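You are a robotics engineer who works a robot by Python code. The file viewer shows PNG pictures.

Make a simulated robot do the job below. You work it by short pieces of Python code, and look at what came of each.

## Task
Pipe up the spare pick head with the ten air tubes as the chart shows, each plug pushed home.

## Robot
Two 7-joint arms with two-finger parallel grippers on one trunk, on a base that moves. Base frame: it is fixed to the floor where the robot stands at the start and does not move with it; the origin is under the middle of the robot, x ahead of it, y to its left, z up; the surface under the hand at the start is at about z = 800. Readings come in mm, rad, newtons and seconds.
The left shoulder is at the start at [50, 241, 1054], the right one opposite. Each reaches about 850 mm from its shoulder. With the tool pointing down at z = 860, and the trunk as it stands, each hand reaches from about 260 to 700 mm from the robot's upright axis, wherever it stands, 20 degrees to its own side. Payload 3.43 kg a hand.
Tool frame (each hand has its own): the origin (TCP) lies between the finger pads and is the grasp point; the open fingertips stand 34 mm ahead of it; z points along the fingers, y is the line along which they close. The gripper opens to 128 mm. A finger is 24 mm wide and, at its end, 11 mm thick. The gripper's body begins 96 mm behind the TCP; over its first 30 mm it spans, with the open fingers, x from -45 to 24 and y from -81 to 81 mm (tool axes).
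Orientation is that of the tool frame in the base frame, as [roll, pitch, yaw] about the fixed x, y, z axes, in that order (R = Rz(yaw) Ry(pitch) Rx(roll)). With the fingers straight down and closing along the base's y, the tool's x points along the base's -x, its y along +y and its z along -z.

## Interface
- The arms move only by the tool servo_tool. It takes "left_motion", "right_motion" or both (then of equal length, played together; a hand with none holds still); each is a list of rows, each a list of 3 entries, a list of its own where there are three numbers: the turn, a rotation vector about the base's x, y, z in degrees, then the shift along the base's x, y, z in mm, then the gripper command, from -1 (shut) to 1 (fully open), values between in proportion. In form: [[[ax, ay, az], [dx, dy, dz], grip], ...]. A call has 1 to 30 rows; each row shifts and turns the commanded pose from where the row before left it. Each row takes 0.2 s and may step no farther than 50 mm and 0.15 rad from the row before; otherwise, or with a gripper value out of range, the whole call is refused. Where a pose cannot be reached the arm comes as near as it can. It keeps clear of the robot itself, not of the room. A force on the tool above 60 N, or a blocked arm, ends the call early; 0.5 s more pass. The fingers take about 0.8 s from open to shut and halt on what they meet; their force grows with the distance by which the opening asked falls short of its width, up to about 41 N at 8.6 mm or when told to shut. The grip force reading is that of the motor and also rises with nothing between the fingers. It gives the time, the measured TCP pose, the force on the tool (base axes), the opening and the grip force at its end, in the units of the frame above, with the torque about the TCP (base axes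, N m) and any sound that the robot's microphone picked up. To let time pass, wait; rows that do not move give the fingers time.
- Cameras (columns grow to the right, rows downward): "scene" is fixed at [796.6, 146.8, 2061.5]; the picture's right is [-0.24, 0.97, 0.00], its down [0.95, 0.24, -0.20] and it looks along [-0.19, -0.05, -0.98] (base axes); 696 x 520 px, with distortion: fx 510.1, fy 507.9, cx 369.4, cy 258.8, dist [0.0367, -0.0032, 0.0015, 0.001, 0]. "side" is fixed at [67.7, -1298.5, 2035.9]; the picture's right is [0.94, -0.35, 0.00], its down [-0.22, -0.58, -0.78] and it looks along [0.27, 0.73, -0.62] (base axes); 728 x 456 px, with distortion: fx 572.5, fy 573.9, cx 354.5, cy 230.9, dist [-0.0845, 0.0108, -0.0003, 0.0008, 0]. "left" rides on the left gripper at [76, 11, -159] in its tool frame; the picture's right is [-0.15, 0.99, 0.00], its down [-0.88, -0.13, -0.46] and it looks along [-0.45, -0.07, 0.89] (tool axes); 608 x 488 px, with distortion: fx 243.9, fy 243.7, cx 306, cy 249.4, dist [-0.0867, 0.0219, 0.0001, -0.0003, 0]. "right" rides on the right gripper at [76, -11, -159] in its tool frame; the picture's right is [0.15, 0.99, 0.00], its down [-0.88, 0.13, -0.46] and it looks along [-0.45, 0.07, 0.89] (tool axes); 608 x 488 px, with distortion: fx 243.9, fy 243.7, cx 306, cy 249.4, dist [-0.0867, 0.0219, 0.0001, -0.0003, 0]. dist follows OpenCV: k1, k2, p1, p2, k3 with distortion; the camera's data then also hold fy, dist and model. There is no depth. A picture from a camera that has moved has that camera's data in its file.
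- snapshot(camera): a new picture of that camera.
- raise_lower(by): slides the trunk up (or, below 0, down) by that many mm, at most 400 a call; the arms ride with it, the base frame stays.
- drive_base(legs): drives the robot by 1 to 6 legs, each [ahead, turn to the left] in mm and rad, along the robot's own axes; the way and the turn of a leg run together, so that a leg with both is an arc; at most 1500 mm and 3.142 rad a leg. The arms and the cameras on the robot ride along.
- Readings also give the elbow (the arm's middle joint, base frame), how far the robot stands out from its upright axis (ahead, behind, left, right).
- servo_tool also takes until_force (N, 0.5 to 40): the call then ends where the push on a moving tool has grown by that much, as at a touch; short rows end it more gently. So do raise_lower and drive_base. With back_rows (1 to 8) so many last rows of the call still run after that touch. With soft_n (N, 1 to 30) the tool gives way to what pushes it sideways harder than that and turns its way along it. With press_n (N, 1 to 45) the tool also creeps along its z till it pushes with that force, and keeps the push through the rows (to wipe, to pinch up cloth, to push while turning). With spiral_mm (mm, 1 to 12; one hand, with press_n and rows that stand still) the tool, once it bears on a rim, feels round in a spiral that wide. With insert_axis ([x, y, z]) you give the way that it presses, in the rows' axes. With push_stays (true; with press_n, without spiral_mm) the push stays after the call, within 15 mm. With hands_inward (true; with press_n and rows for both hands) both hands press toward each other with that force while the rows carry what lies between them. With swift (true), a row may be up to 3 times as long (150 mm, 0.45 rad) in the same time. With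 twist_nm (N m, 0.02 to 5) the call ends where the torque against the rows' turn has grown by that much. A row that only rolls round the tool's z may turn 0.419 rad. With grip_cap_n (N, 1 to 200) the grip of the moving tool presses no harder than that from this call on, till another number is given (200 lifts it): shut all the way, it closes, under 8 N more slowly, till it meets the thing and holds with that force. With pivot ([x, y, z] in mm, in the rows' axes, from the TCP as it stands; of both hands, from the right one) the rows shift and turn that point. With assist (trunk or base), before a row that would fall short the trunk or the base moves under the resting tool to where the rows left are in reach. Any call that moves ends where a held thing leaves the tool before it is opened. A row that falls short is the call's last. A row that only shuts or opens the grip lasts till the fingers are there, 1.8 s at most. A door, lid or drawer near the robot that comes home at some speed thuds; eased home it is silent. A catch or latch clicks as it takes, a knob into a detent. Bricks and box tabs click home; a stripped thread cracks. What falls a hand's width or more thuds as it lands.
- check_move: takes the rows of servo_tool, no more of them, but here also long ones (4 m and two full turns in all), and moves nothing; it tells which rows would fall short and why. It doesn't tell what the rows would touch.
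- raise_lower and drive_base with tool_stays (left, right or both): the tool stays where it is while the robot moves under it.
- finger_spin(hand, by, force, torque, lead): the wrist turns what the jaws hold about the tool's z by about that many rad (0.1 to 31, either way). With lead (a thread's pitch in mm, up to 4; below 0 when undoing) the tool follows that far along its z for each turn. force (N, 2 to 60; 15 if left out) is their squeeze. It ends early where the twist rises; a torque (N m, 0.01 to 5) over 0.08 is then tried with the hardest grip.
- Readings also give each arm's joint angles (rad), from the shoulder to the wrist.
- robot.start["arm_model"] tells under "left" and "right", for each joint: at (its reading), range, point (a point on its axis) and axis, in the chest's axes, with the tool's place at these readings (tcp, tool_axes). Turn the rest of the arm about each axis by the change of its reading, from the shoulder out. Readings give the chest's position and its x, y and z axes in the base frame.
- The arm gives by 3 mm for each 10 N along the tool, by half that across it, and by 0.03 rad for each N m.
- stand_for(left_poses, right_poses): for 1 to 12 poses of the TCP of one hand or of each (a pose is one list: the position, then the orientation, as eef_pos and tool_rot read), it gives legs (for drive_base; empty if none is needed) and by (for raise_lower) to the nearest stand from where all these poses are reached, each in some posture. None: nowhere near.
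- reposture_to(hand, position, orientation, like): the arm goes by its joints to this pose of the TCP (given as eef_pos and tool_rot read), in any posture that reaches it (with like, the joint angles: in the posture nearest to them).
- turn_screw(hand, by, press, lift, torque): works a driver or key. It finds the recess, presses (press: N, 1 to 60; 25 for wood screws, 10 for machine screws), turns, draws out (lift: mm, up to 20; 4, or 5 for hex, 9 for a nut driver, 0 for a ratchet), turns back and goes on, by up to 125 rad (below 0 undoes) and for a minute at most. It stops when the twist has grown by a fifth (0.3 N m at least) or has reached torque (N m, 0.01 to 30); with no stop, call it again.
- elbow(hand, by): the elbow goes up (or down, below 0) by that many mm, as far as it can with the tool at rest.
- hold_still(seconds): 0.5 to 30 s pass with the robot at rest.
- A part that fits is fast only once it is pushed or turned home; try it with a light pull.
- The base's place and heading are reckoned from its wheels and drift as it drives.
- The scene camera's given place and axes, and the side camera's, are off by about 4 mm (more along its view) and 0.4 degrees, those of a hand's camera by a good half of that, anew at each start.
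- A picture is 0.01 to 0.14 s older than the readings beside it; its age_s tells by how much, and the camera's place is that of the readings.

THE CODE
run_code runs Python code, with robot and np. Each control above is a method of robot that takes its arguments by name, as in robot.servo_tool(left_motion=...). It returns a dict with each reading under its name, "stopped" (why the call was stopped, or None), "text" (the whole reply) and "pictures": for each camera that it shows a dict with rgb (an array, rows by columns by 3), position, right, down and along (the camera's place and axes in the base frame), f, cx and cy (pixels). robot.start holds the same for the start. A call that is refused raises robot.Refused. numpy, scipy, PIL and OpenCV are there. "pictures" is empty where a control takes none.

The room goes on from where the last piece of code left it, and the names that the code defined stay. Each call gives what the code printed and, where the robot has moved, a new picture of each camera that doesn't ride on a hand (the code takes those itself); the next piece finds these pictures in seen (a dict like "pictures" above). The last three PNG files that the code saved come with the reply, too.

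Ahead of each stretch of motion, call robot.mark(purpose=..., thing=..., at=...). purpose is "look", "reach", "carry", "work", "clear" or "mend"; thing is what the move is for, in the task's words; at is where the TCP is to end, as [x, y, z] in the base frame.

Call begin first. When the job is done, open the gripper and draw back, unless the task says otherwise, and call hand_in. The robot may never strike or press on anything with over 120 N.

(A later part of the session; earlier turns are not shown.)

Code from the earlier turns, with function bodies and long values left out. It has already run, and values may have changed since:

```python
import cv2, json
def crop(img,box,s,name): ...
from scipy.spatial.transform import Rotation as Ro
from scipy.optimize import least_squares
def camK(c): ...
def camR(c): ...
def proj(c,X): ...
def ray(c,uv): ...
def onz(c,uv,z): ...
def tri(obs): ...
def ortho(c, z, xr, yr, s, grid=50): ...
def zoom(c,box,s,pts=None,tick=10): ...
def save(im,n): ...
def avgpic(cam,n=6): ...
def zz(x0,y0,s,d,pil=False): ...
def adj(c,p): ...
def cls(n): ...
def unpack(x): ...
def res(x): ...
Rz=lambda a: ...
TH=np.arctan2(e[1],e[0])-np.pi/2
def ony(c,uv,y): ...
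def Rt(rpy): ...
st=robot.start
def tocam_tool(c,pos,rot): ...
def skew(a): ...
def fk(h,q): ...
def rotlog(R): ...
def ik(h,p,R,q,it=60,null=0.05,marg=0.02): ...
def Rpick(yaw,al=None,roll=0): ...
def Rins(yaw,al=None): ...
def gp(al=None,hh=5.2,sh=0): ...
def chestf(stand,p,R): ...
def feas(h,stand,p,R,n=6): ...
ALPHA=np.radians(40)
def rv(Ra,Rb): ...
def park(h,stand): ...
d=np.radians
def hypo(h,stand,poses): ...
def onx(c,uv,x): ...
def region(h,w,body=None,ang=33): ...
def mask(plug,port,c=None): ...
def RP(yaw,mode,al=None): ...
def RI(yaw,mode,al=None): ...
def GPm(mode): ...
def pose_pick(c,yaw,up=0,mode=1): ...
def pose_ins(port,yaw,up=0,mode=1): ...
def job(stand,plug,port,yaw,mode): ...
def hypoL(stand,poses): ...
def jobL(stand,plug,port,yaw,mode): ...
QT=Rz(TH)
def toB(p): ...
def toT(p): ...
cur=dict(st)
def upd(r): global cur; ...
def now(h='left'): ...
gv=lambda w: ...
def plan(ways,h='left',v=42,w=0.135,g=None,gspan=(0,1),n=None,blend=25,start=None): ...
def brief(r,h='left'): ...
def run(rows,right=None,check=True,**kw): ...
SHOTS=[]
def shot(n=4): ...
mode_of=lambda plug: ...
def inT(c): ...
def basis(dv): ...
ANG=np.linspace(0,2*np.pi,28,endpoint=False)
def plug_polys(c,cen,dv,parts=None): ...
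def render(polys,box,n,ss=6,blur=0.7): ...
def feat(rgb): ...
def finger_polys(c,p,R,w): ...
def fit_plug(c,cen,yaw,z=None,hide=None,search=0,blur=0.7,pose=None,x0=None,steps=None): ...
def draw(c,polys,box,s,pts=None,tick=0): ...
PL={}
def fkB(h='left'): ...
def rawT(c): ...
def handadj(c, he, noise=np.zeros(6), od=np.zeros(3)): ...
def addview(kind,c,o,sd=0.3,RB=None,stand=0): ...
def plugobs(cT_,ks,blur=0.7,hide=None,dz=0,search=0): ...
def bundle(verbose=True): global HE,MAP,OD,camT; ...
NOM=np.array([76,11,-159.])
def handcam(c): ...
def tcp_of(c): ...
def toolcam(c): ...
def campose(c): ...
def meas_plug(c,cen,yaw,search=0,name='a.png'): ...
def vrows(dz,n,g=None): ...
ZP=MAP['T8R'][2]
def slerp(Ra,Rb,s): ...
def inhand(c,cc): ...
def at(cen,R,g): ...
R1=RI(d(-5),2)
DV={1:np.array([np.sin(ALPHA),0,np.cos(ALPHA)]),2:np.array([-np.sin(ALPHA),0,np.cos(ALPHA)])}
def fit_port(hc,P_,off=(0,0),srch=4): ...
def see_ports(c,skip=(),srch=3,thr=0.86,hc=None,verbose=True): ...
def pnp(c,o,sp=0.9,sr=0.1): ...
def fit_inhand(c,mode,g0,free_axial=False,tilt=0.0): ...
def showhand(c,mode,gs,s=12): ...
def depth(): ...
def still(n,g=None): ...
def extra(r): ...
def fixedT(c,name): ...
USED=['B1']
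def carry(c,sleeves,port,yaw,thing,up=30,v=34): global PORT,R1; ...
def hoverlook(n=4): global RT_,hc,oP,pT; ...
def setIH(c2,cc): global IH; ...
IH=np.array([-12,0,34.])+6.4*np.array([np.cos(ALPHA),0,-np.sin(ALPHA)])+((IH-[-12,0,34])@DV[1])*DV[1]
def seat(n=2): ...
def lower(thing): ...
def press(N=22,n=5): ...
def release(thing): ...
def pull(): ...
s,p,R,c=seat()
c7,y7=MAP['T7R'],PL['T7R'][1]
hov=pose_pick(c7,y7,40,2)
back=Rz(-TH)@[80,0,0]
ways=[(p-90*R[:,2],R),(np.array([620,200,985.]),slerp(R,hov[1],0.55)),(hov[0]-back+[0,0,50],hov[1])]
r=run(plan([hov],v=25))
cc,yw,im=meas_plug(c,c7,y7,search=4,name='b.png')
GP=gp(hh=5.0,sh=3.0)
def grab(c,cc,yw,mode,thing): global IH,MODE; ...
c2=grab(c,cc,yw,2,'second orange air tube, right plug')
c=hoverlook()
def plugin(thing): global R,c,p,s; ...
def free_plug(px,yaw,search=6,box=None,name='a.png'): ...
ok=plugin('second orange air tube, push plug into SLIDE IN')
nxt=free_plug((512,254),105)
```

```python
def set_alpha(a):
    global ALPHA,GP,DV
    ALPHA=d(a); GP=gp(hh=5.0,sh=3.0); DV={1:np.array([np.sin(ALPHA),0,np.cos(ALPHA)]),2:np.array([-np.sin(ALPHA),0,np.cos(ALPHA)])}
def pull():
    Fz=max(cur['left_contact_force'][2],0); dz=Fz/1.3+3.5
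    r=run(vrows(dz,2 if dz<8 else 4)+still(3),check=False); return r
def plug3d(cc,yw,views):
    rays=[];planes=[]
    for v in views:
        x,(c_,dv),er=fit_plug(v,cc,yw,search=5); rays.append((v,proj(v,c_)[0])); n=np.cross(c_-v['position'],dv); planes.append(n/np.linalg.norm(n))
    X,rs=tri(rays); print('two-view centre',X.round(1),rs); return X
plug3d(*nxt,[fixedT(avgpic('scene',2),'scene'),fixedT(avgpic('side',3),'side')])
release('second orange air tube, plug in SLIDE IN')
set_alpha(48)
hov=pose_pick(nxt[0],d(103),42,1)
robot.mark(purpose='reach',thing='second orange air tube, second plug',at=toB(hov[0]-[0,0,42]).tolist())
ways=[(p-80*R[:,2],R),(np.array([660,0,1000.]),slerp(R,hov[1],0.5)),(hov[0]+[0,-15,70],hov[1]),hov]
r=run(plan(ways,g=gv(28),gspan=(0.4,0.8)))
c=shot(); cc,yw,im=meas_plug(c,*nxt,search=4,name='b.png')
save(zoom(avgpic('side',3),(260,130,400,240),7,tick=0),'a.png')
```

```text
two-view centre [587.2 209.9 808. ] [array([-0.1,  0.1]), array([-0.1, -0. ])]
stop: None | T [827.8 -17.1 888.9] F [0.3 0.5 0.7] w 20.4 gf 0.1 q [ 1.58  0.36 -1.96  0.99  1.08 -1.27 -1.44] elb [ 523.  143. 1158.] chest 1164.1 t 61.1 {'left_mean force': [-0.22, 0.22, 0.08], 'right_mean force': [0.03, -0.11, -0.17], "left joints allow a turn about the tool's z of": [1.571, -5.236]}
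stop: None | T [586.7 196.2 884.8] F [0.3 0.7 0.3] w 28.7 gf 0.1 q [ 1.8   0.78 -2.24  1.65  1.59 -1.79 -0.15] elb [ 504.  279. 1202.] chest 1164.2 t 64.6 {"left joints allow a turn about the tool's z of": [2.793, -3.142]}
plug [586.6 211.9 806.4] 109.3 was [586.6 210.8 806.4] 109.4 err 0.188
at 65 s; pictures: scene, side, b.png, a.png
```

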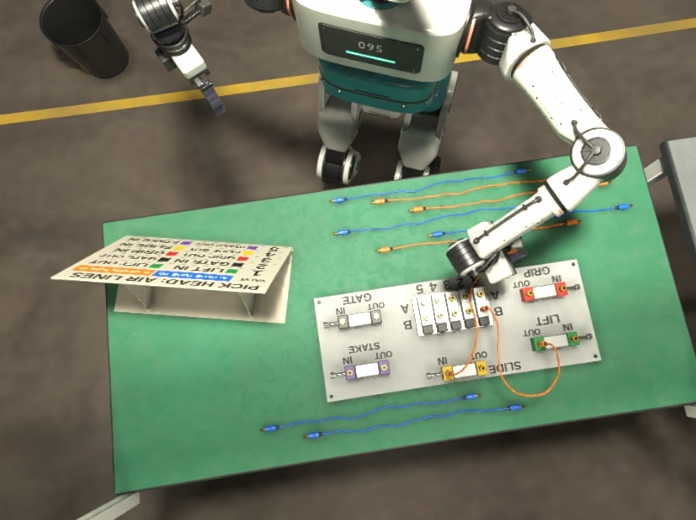

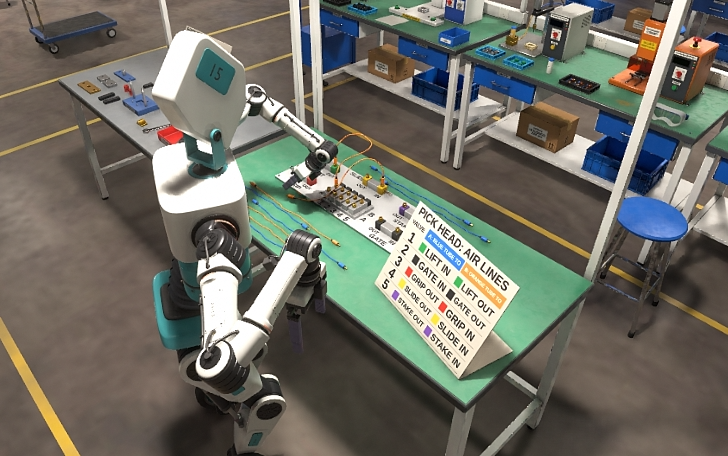

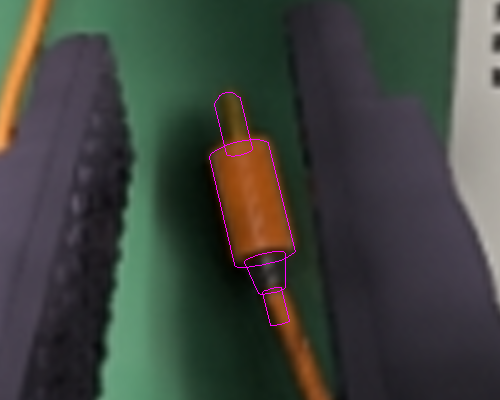

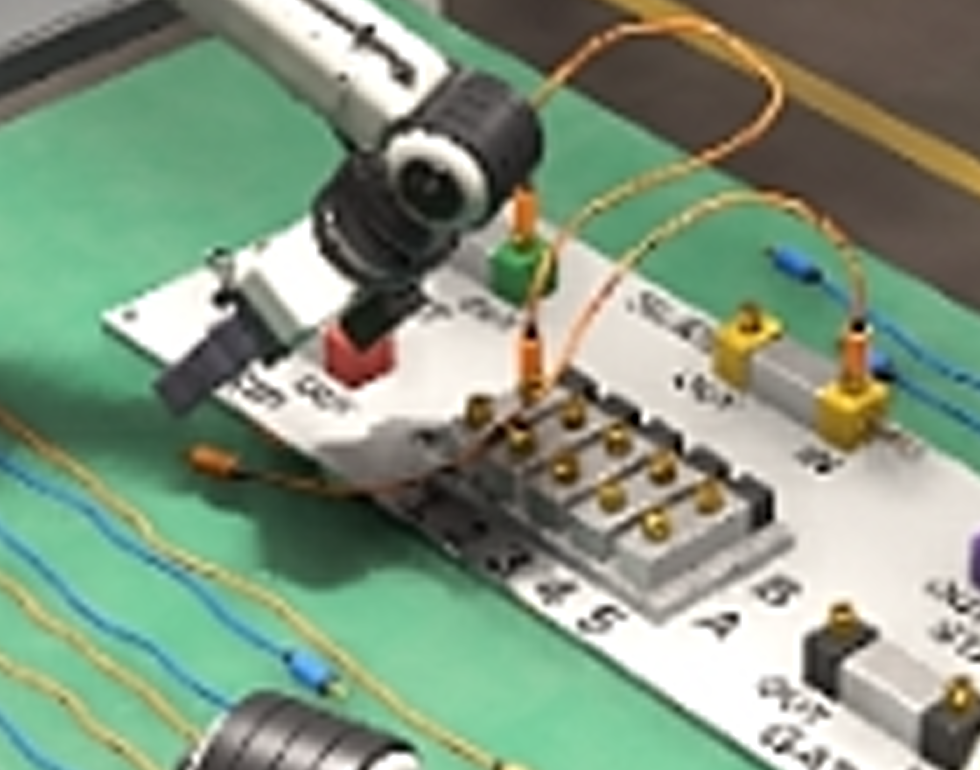

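```python
c2=grab(c,cc,d(106),1,'second orange air tube, second plug')
carry(c2,[([592,195,868],0.08),([625,90,960],0.55),([685,5,950],0.98)],'B4',8,'second orange air tube, plug for valve 4 B')
c=hoverlook()
```

```text
stop: None | T [591.3 193.4 833.4] F [ 0.1 -0.1  3.7] w 11.3 gf 41.0 q [ 1.68  0.73 -2.25  1.52  1.59 -1.7  -0.14] elb [ 509.  257. 1177.] chest 1162.9 t 66.8 {"left joints allow a turn about the tool's z of": [2.793, -3.142]}
hh 5.39 sh 3.0
stop: None | T [689.1  -5.2 914. ] F [-0.5  0.3 -0.1] w 11.2 gf 40.8 q [ 1.77  0.68 -2.12  1.96  0.73 -1.42  2.04] elb [ 511.  241. 1202.] chest 1161.3 t 71.2 {"left joints allow a turn about the tool's z of": [5.236, -2.618]}
['A1', 'A2', 'B2', 'A3', 'B3', 'A4', 'B4', 'A5', 'GATE_OUT', 'GATE_IN', 'GRIP_OUT', 'LIFT_IN', 'SLIDE_OUT', 'STAKE_OUT']
pnp n 14 tool shift [ 0.59 -0.27 -0.62] rot [ 0.06 -0.01  0.06] rms px 0.78
tip - port [-1.51 -2.18 15.23] axis [ 0.  0. -1.]
at 72 s; pictures: scene, side, a.png
```

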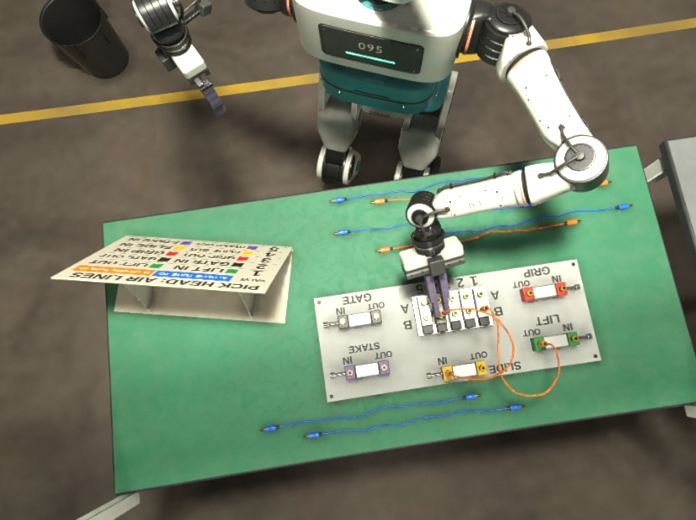

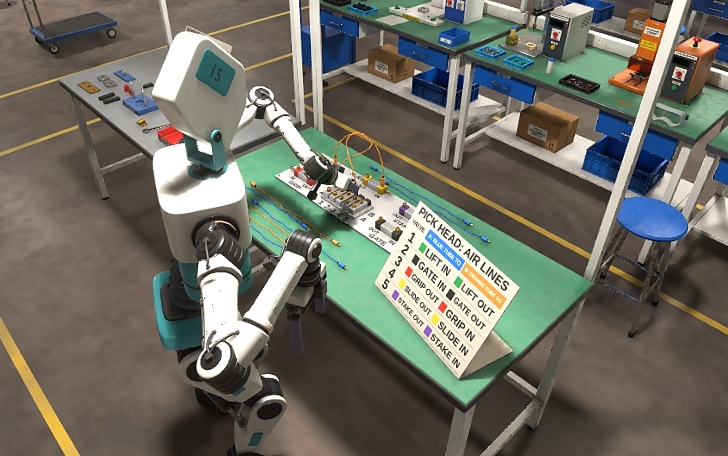

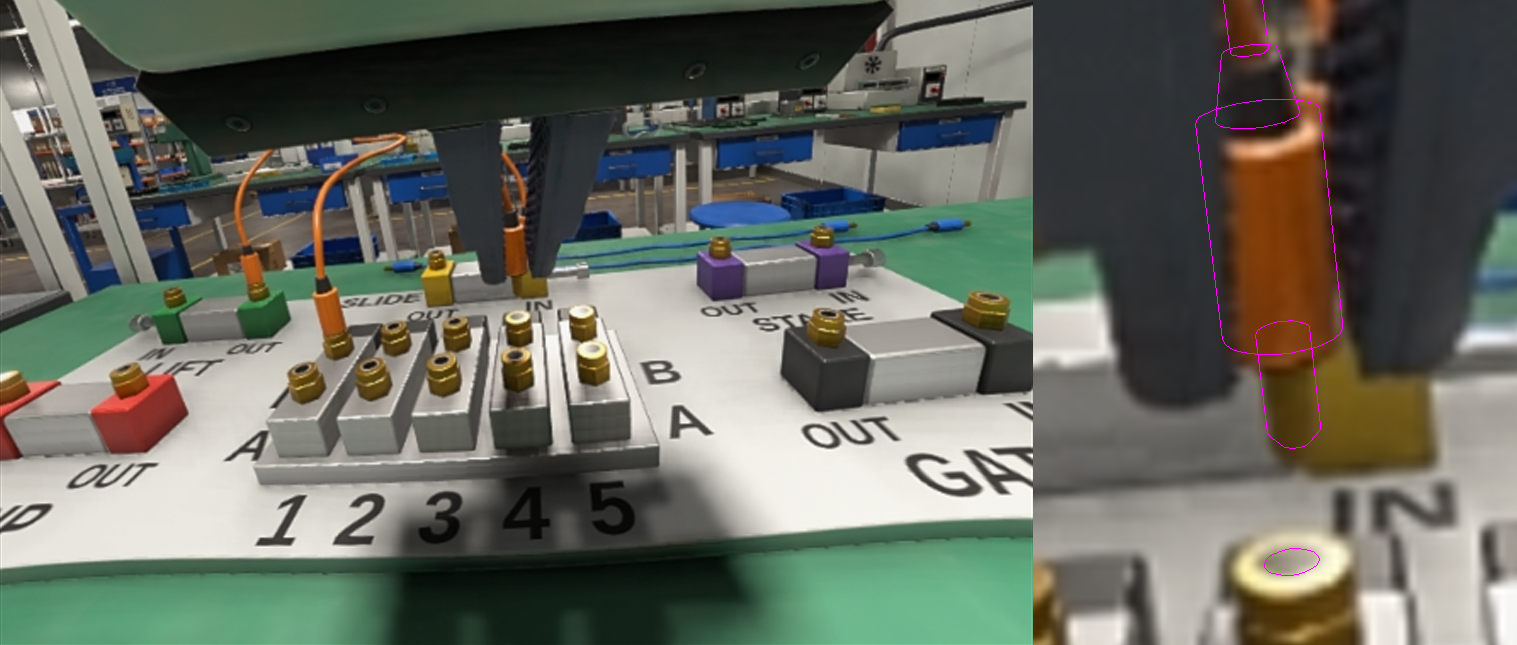

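```python
def pnp(c,o,sp=1.0,sr=0.12):
    e=inT(c); e['RT']=QT.T@c['RB']; ks=list(o)
    for rep in range(4):
        U=np.array([o[k] for k in ks]).reshape(-1,2); X=np.array([MAP[k] for k in ks]).reshape(-1,3)
        f=lambda x: np.r_[((proj(handadj(e,HE,x),X)-U)/0.25).ravel(),x[:3]/sp,x[3:]/sr]
        s=least_squares(f,np.zeros(6),loss='soft_l1'); hc=handadj(e,HE,s.x); er=np.linalg.norm(proj(hc,X)-U,axis=1)
        if len(ks)>2 and er.max()>0.9 and rep<3: print('drop',ks.pop(int(er.argmax())),er.max().round(1))
        else: break
    p,R=campose(c); Rn=Ro.from_rotvec(np.radians(s.x[3:])).as_matrix()@R; pn=p+R@NOM+s.x[:3]-Rn@NOM
    print('pnp n',len(ks),'tool shift',(pn-p).round(2),'rot',s.x[3:].round(2),'rms px',np.sqrt(np.mean(er**2)).round(2) if len(ks) else None); return hc,pn,Rn
def brief(r,h='left'):
    p,R=now(h); print('stop:',(r['stopped'] or '')[:70],'| T',p.round(1),'F',(QT.T@np.array(r[h+'_contact_force'])).round(1),'w',r[h+'_grip_width'],'q',np.round(r[h+'_joint angles'],2),'elb',toT(r[h+'_elbow']).round(),'t',r['clock'],{k:v for k,v in r.items() if k not in st and k!='pictures' and not k.startswith(('left joints','right','stopped in'))})
hc,pT,RT_=pnp(c,oP); IH=IH+1.2*DV[1]
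ok=plugin('second orange air tube, push plug into valve 4 B'); print(ok)
S=fixedT(avgpic('scene',3),'scene'); Dd=fixedT(avgpic('side',3),'side')
save(zoom(S,(410,270,590,420),6,tick=10),'a.png'); save(zoom(Dd,(290,115,410,215),9,tick=10),'b.png')
```

```text
drop LIFT_IN 3.8
drop A5 0.9
pnp n 12 tool shift [ 0.66 -0.27 -0.6 ] rot [0.02 0.04 0.06] rms px 0.36
stop: stopped in row 10 (left hand): the force on the tool changed by as muc | T [690.5  -3.2 894.1] F [-2.3  0.5  1.5] w 11.2 q [ 1.72  0.67 -2.13  1.93  0.69 -1.4   2.05] elb [ 514.  239. 1188.] t 74.2 {}
drop GATE_OUT 0.9
pnp n 9 tool shift [ 1.1   0.53 -2.45] rot [0.15 0.04 0.12] rms px 0.23
sleeve - port [ 0.54 -0.04 17.88]
stop:  | T [689.6  -2.1 887.9] F [-7.5  1.4 19.1] w 11.2 q [ 1.69  0.67 -2.13  1.92  0.65 -1.41  2.08] elb [ 517.  238. 1182.] t 75.6 {'left_mean force': [-6.37, -0.58, 12.91], 'heard': 'snap'}
stop:  | T [690.7  -1.6 890.5] F [ -2.3  -1.6 -10.7] w 11.2 q [ 1.71  0.69 -2.1   1.93  0.7  -1.4   2.03] elb [ 512.  242. 1185.] t 77.1 {'left_mean force': [-1.35, -2.12, -10.44]}
drop LIFT_IN 3.4
pnp n 10 tool shift [ 1.52 -1.34 -0.15] rot [0.06 0.01 0.15] rms px 0.44
sleeve - port [ 0.55  0.15 14.81]
heard snap pull -10.44 seat 14.81
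False
at 77 s; pictures: scene, side, a.png, b.png
```

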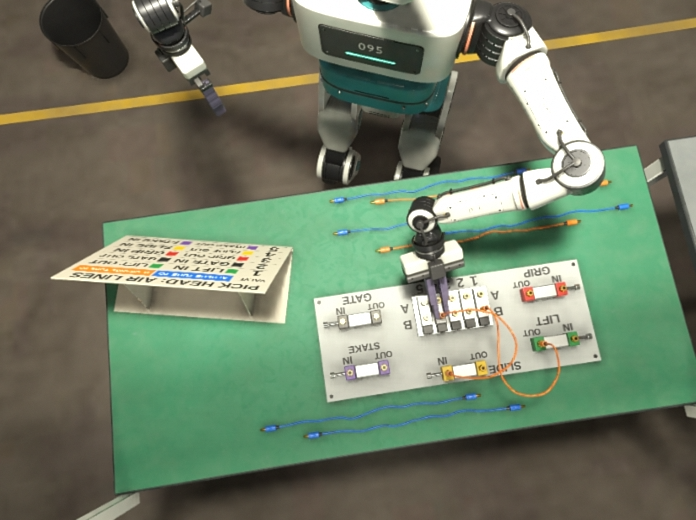

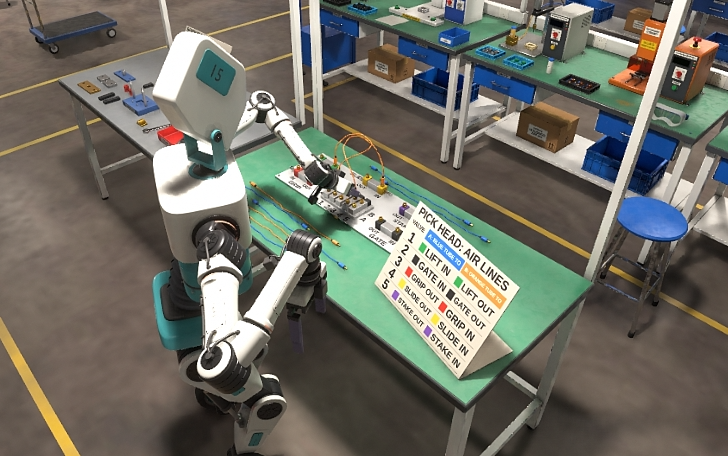

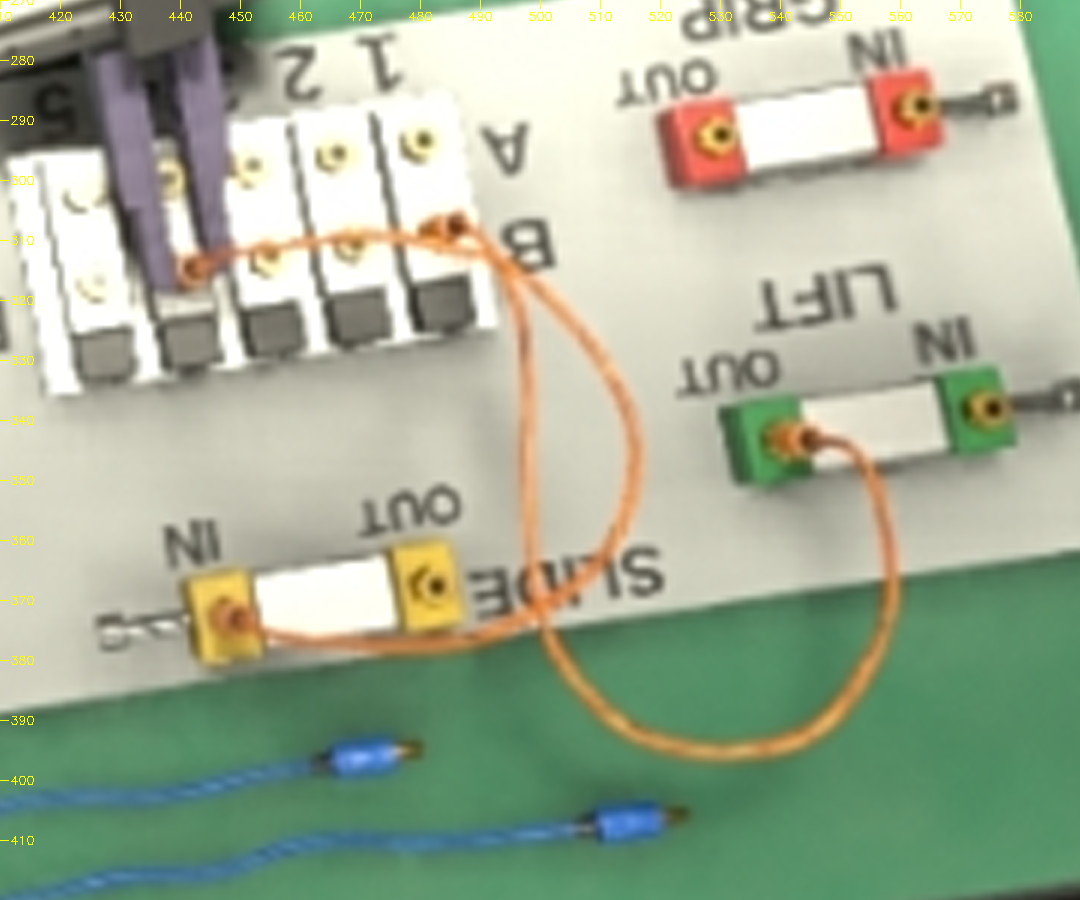

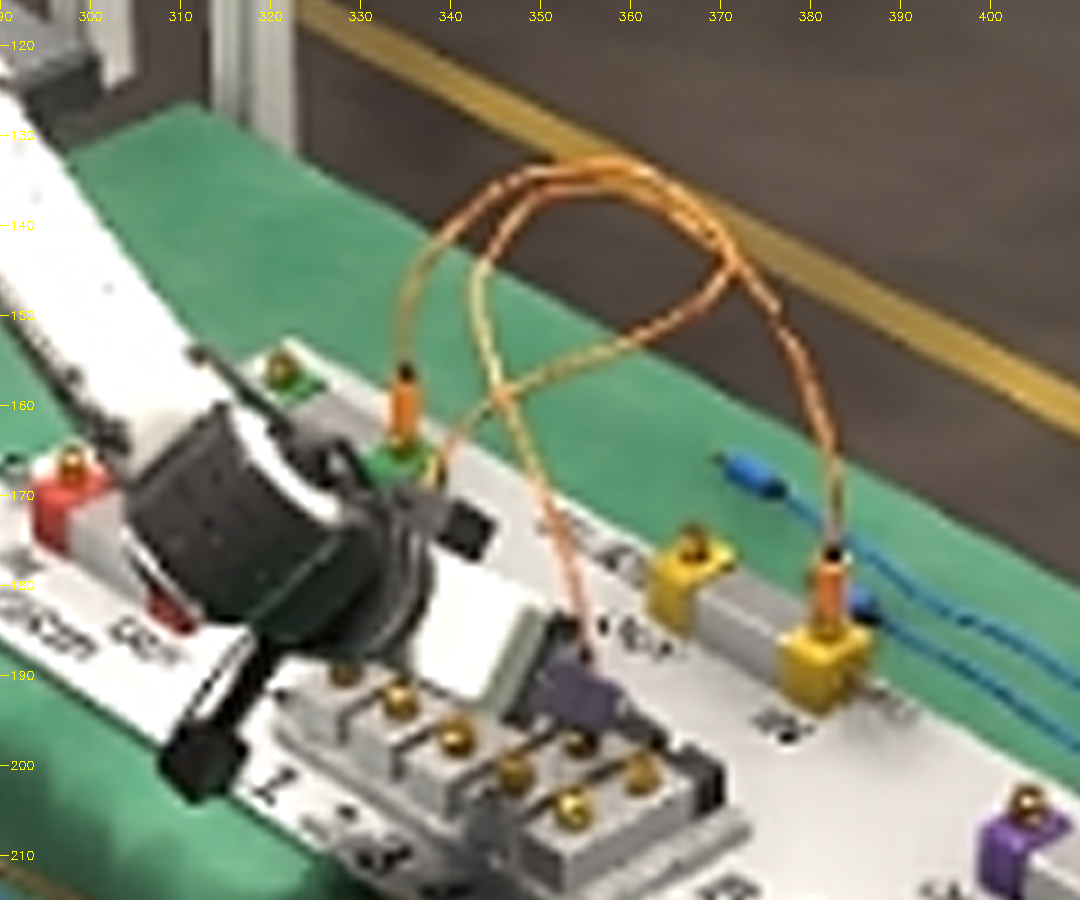

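```python
save(np.hstack([zoom(x,(275,180,335,260),8,tick=0)[::-1,::-1] for x in SHOTS[-3:]]),'a.png')
```

```text
at 77 s; pictures: a.png
```

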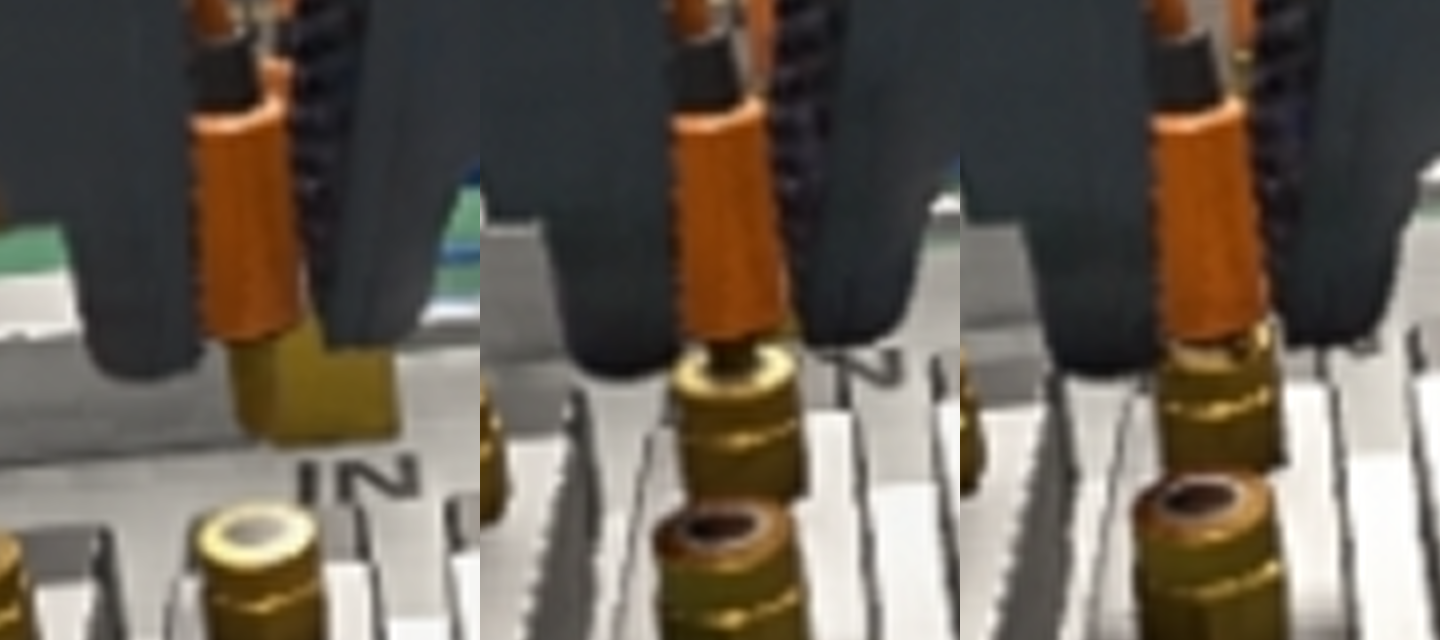

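```python
robot.mark(purpose='work',thing='second orange air tube, press plug home in valve 4 B',at=toB(at(MAP[PORT]+[0,0,12],R1,IH)[0]).tolist())
r=press(20,5); s,p,R,c=seat(); ca=c
def pull():
    return run(still(7),press_n=4,insert_axis=[0,0,1],check=False)
r=pull(); s,p,R,c=seat()
save(np.hstack([zoom(x,(275,180,335,260),8,tick=0)[::-1,::-1] for x in SHOTS[-2:]]),'a.png')
```

```text
stop:  | T [690.6  -2.2 888.1] F [-10.5   4.2  19. ] w 11.2 q [ 1.68  0.67 -2.11  1.92  0.64 -1.42  2.07] elb [ 516.  236. 1177.] t 78.5 {'left_mean force': [-8.16, -0.47, 9.41]}
drop GRIP_OUT 0.9
pnp n 8 tool shift [ 0.23  0.55 -1.35] rot [-0.1   0.09  0.  ] rms px 0.28
sleeve - port [ 0.18  0.1  12.75]
stop:  | T [691.1  -0.9 889.5] F [-3.4  0.1 -4.1] w 11.2 q [ 1.69  0.69 -2.09  1.92  0.68 -1.4   2.03] elb [ 516.  244. 1184.] t 80.1 {'left_mean force': [-4.56, -1.49, -1.43]}
pnp n 9 tool shift [ 1.03  0.42 -0.46] rot [0.1  0.02 0.03] rms px 0.4
sleeve - port [ 0.44  0.18 13.07]
at 80 s; pictures: scene, side, a.png
```

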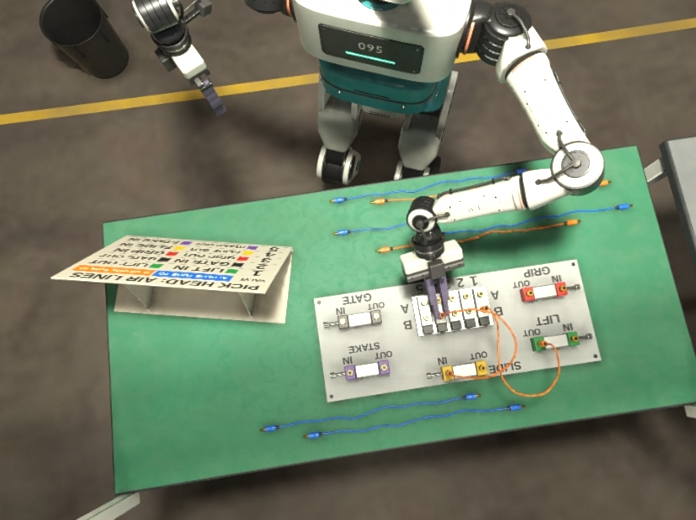

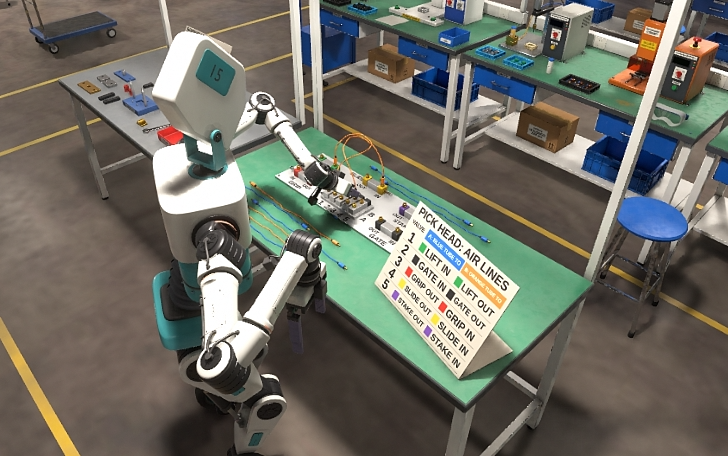

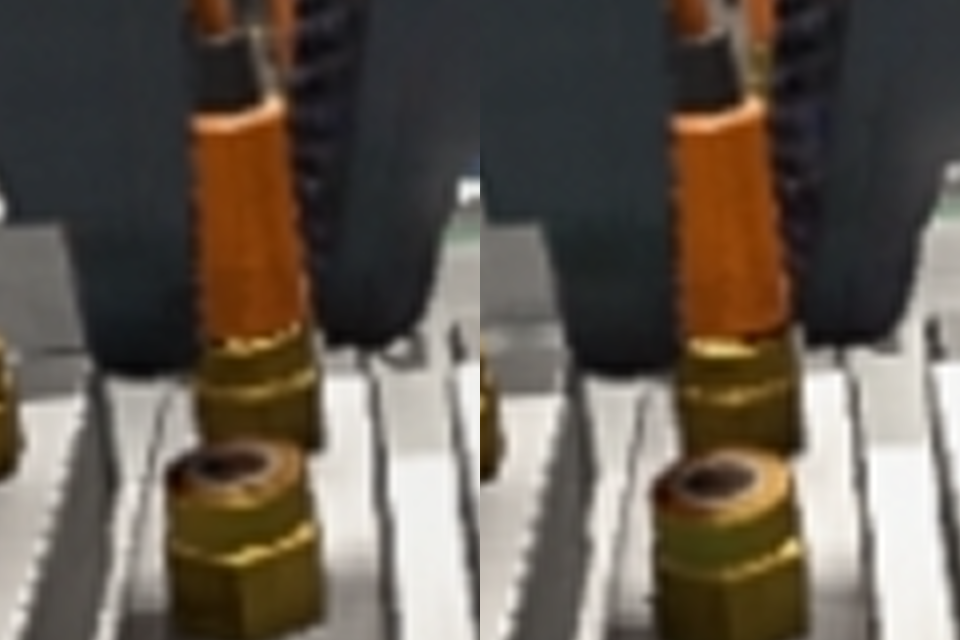

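```python
def plugin(thing):
    global s,p,R,c
    s,p,R,c=lower(thing); z0=s[2]
    if s[2]>21.5: print('NOT IN BORE'); return False
    r=press(); snap=r.get('heard'); s1=seat()[0]; r=pull(); s,p,R,c=seat(); F=r['left_contact_force'][2]
    print('heard',snap,'pull',F,'collet',z0.round(1),'pressed',s1[2].round(1),'pulled',s[2].round(1)); return F<-2.3 and s[2]-s1[2]<0.9 and z0-s1[2]>3.5
release('second orange air tube, plug in valve 4 B')
set_alpha(40)
nxt=(MAP['T6R'].copy(),PL['T6R'][1]); nxt=free_plug(proj(S,nxt[0])[0],-90,search=3,name=None)
hov=pose_pick(*nxt,40,2)
robot.mark(purpose='reach',thing='third orange air tube, right plug',at=toB(hov[0]-[0,0,40]).tolist())
ways=[(p-70*R[:,2],R),(np.array([570,-50,960.]),slerp(R,hov[1],0.65)),(hov[0]+[0,0,35],hov[1]),hov]
r=run(plan(ways,g=gv(28),gspan=(0.4,0.8)))
c=shot(); cc,yw,im=meas_plug(c,*nxt,search=3,name=None)
save(np.hstack([zoom(c,(0,0,608,400),1.5,None,0),np.pad(im,((0,200),(0,0),(0,0)))]),'a.png')
```

```text
stop:  | T [690.1  -2.  888.9] F [ 0.1  0.8 -0.6] w 20.5 q [ 1.69  0.69 -2.09  1.92  0.68 -1.4   2.03] elb [ 514.  245. 1180.] t 81.8 {'left_mean force': [-0.87, -0.7, -1.02]}
free plug [530.4 -96.3 806.4] -89.7 0.088
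stop:  | T [532.2 -74.4 874.1] F [ 0.1  0.1 -0.6] w 27.5 q [ 1.65  1.12 -2.14  2.05  1.92 -0.28 -0.68] elb [ 456.  365. 1161.] t 85.6 {}
plug [530.3 -98.7 806.4] -90.1 was [530.4 -96.3 806.4] -89.7 err 0.155
at 86 s; pictures: scene, side, a.png
```

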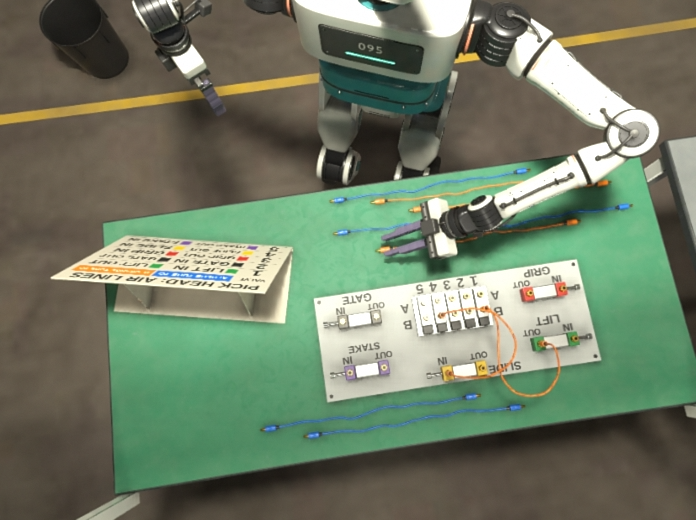

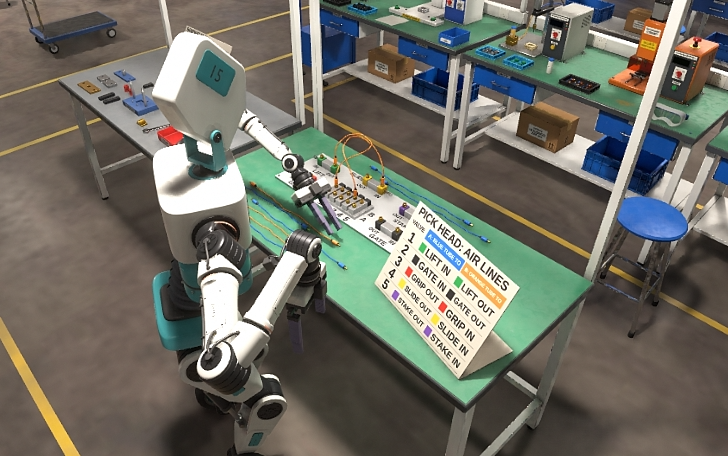

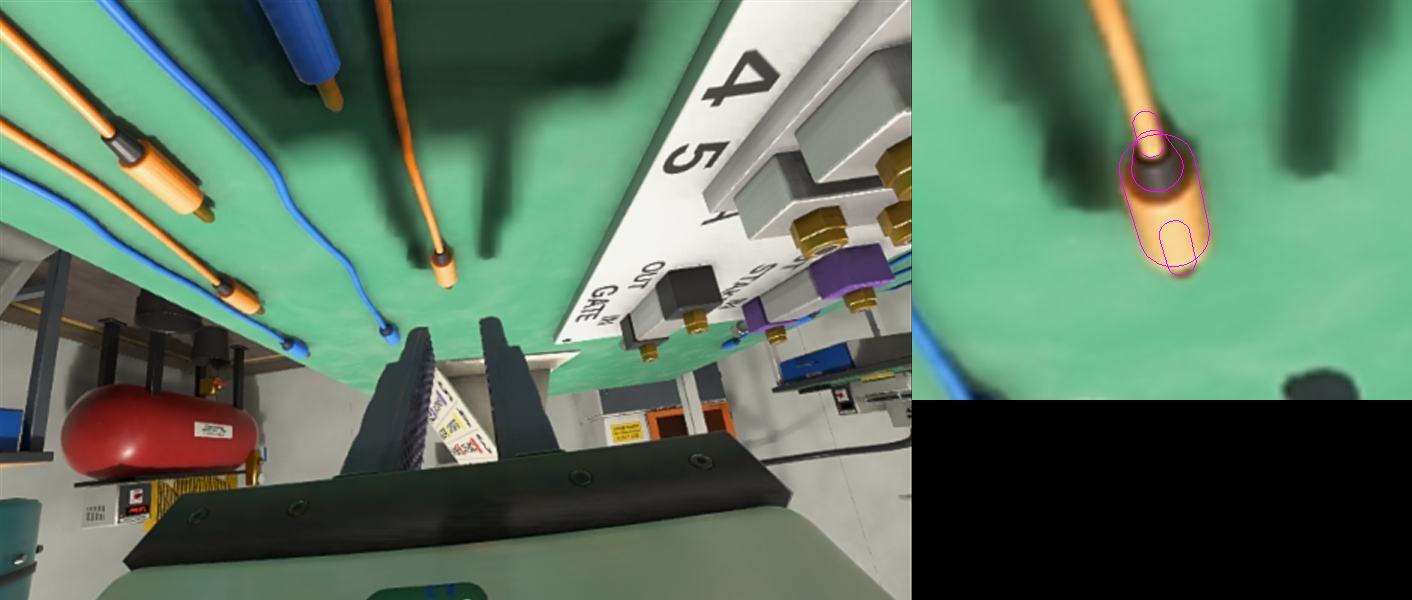

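```python
def chk(poses,start=None):
    p_,R_=start or now(); rows=[]
    for P_,Rn in poses:
        rows.append([(QT@rv(R_,Rn)).tolist(),(QT@(P_-p_)).tolist(),-0.5]); p_,R_=P_,Rn
    return robot.check_move(left_motion=rows)['text']
def carry_poses(pk,mode,sleeves,port,yaw,up=30):
    Rn=RI(d(yaw),mode); g=GPm(mode)
    return [pk]+[at(s_,slerp(pk[1],Rn,f),g) for s_,f in sleeves]+[at(MAP[port]+[0,0,12+up],Rn,g),at(MAP[port]+[0,0,0],Rn,g)]
SL=[([545,-135,862],0.0),([600,-245,1105],0.2),([735,-240,1020],0.8),([805,-228,950],1.0)]
t=chk(carry_poses(pose_pick(cc,yw,0,2),2,SL,'STAKE_IN',-12)); print(t)
assert t.startswith('every')
c2=grab(c,cc,yw,2,'third orange air tube, right plug')
carry(c2,SL,'STAKE_IN',-12,'third orange air tube, plug for STAKE IN')
c=hoverlook()
```

```text
every row is in reach
stop:  | T [530.9 -77.2 832. ] F [-0.3 -0.2 -0.5] w 11.0 q [ 1.44  1.07 -2.06  1.95  1.96 -0.23 -0.82] elb [ 462.  353. 1142.] t 87.4 {}
hh 4.17 sh 4.76
stop:  | T [ 790.4 -225.   917. ] F [ 0.4  0.2 -0.4] w 11.0 q [ 1.68  0.06 -2.15  0.9   1.32 -0.88 -1.86] elb [ 500.   56. 1194.] t 93.4 {}
['SLIDE_OUT', 'STAKE_OUT']
pnp n 2 tool shift [-0.44  0.92 -0.41] rot [-0.01  0.03  0.04] rms px 0.07
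tip - port [ 0.11 -0.38 15.33] axis [ 0.  0. -1.]
at 93 s; pictures: scene, side, a.png
```

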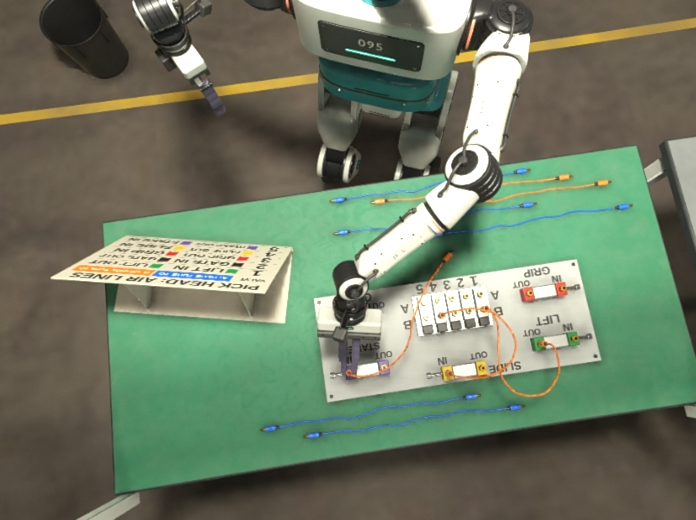

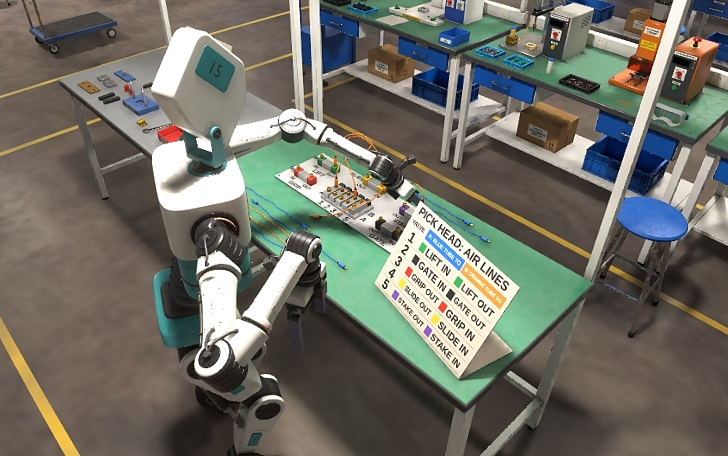

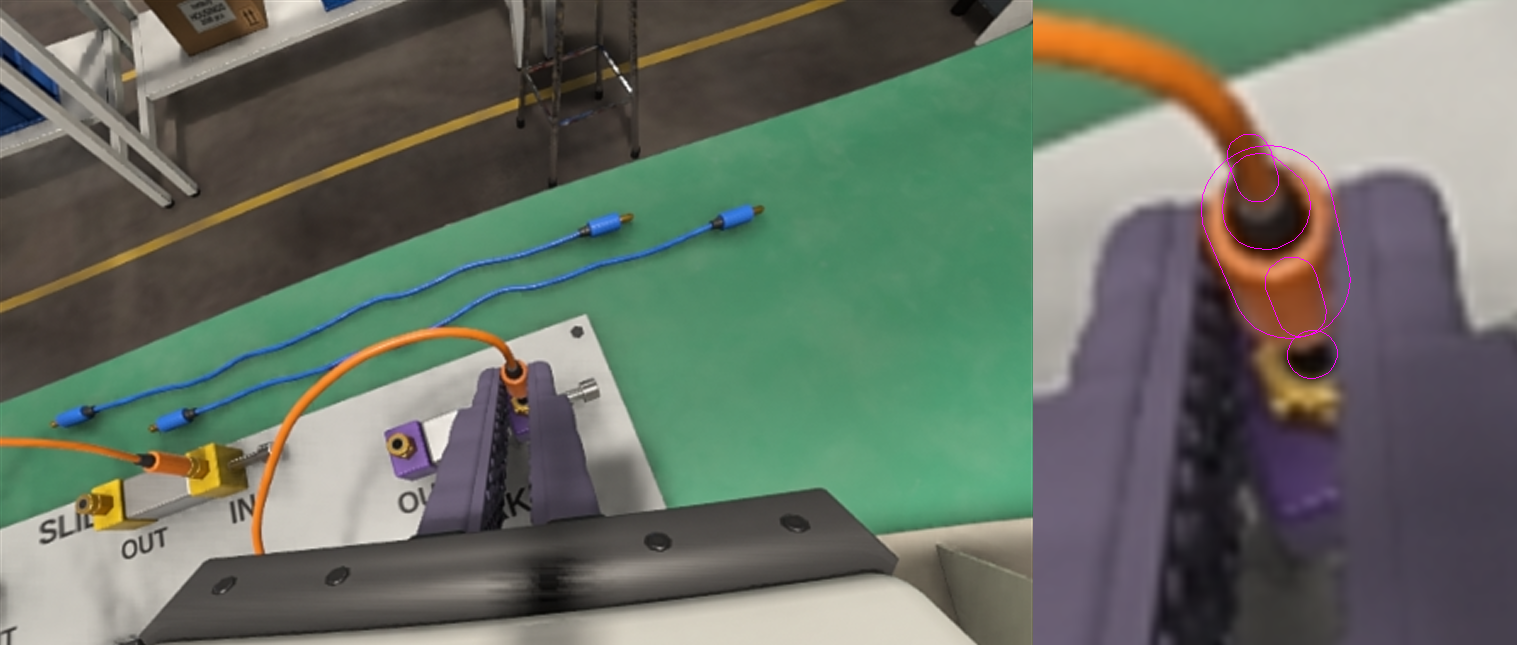

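```python
def boot_fit(c,g0):
    ct=toolcam(c); dv=DV[2]; nv=np.array([dv[2],0,-dv[0]]); ey=np.array([0,1.,0]); u=proj(ct,g0-12*dv)[0]; box=[int(u[0])-12,int(u[1])-12,int(u[0])+13,int(u[1])+13]
    Y=np.log(c['rgb'][box[1]:box[3],box[0]:box[2]].max(-1)+25.); ring=np.cos(ANG)[:,None]*nv+np.sin(ANG)[:,None]*ey; rr_=np.arange(box[1],box[3])[:,None]
    def f(a,b):
        g=g0+a*nv+b*ey; top=g-12*dv; boot=cv2.convexHull(proj(ct,np.vstack([top+ring*4.3,top-7*dv+ring*2.9])).astype(np.float32))[:,0]
        A=render([(0,0,proj(ct,top+ring*6.0)),(0,1,boot)],box,2,blur=0.55); W=np.clip(1-A[...,0],0,1)**4*np.clip((rr_-proj(ct,top)[0][1]+2.5)/2,0,1); t=A[...,2]
        tm=(W*t).sum()/W.sum(); ym=(W*Y).sum()/W.sum(); return -(W*(t-tm)*(Y-ym)).sum()/np.sqrt((W*(t-tm)**2).sum()*(W*(Y-ym)**2).sum())
    q,a,b=max((f(a,b),a,b) for a in np.arange(-2.5,2.6,0.25) for b in np.arange(-1,1.1,0.25)); print('boot fit',round(q,2),a,b)
    return g0+a*nv+b*ey if q>0.8 else g0
IH=boot_fit(c,IH); print(IH)
ok=plugin('third orange air tube, push plug into STAKE IN'); print(ok)
nxt=free_plug((447,258),130)
save(zoom(avgpic('side',3),(280,140,420,250),7,tick=0),'b.png')
```

```text
boot fit 0.93 -1.0 0.25
[ 4.66  0.25 34.06]
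stop: stopped in row 11 (left hand): the force on the tool changed by as muc | T [ 790.9 -223.3  894.7] F [ 0.4 -0.5  0. ] w 11.0 q [ 1.64  0.05 -2.15  0.87  1.29 -0.85 -1.85] elb [ 499.   52. 1179.] t 96.1 {}
pnp n 2 tool shift [ 1.27 -0.33 -0.93] rot [-0.13 -0.02 -0.  ] rms px 0.09
sleeve - port [-1.02  0.14 19.17]
stop:  | T [ 789.4 -225.   888.6] F [-3.4  3.3 18.5] w 11.0 q [ 1.62  0.04 -2.16  0.86  1.26 -0.83 -1.82] elb [ 499.   49. 1172.] t 97.5 {'left_mean force': [-3.85, 0.81, 11.94], 'heard': 'snap'}
pnp n 2 tool shift [ 0.45  1.33 -0.56] rot [-0.03 -0.   -0.04] rms px 0.09
sleeve - port [-0.45 -0.33 13.23]
stop:  | T [ 791.5 -223.4  889.5] F [ 3.1 -1.6 -3.6] w 11.0 q [ 1.62  0.05 -2.14  0.86  1.28 -0.85 -1.85] elb [ 498.   52. 1174.] t 99.1 {'left_mean force': [2.85, 0.03, -0.53]}
pnp n 2 tool shift [-0.29  0.79 -0.53] rot [-0.03  0.03  0.02] rms px 0.06
sleeve - port [-0.01 -0.38 13.33]
heard snap pull -3.6 collet 19.2 pressed 13.2 pulled 13.3
True
free plug [573.1  50.4 806.4] 129.4 0.148
at 99 s; pictures: scene, side, a.png, b.png
```

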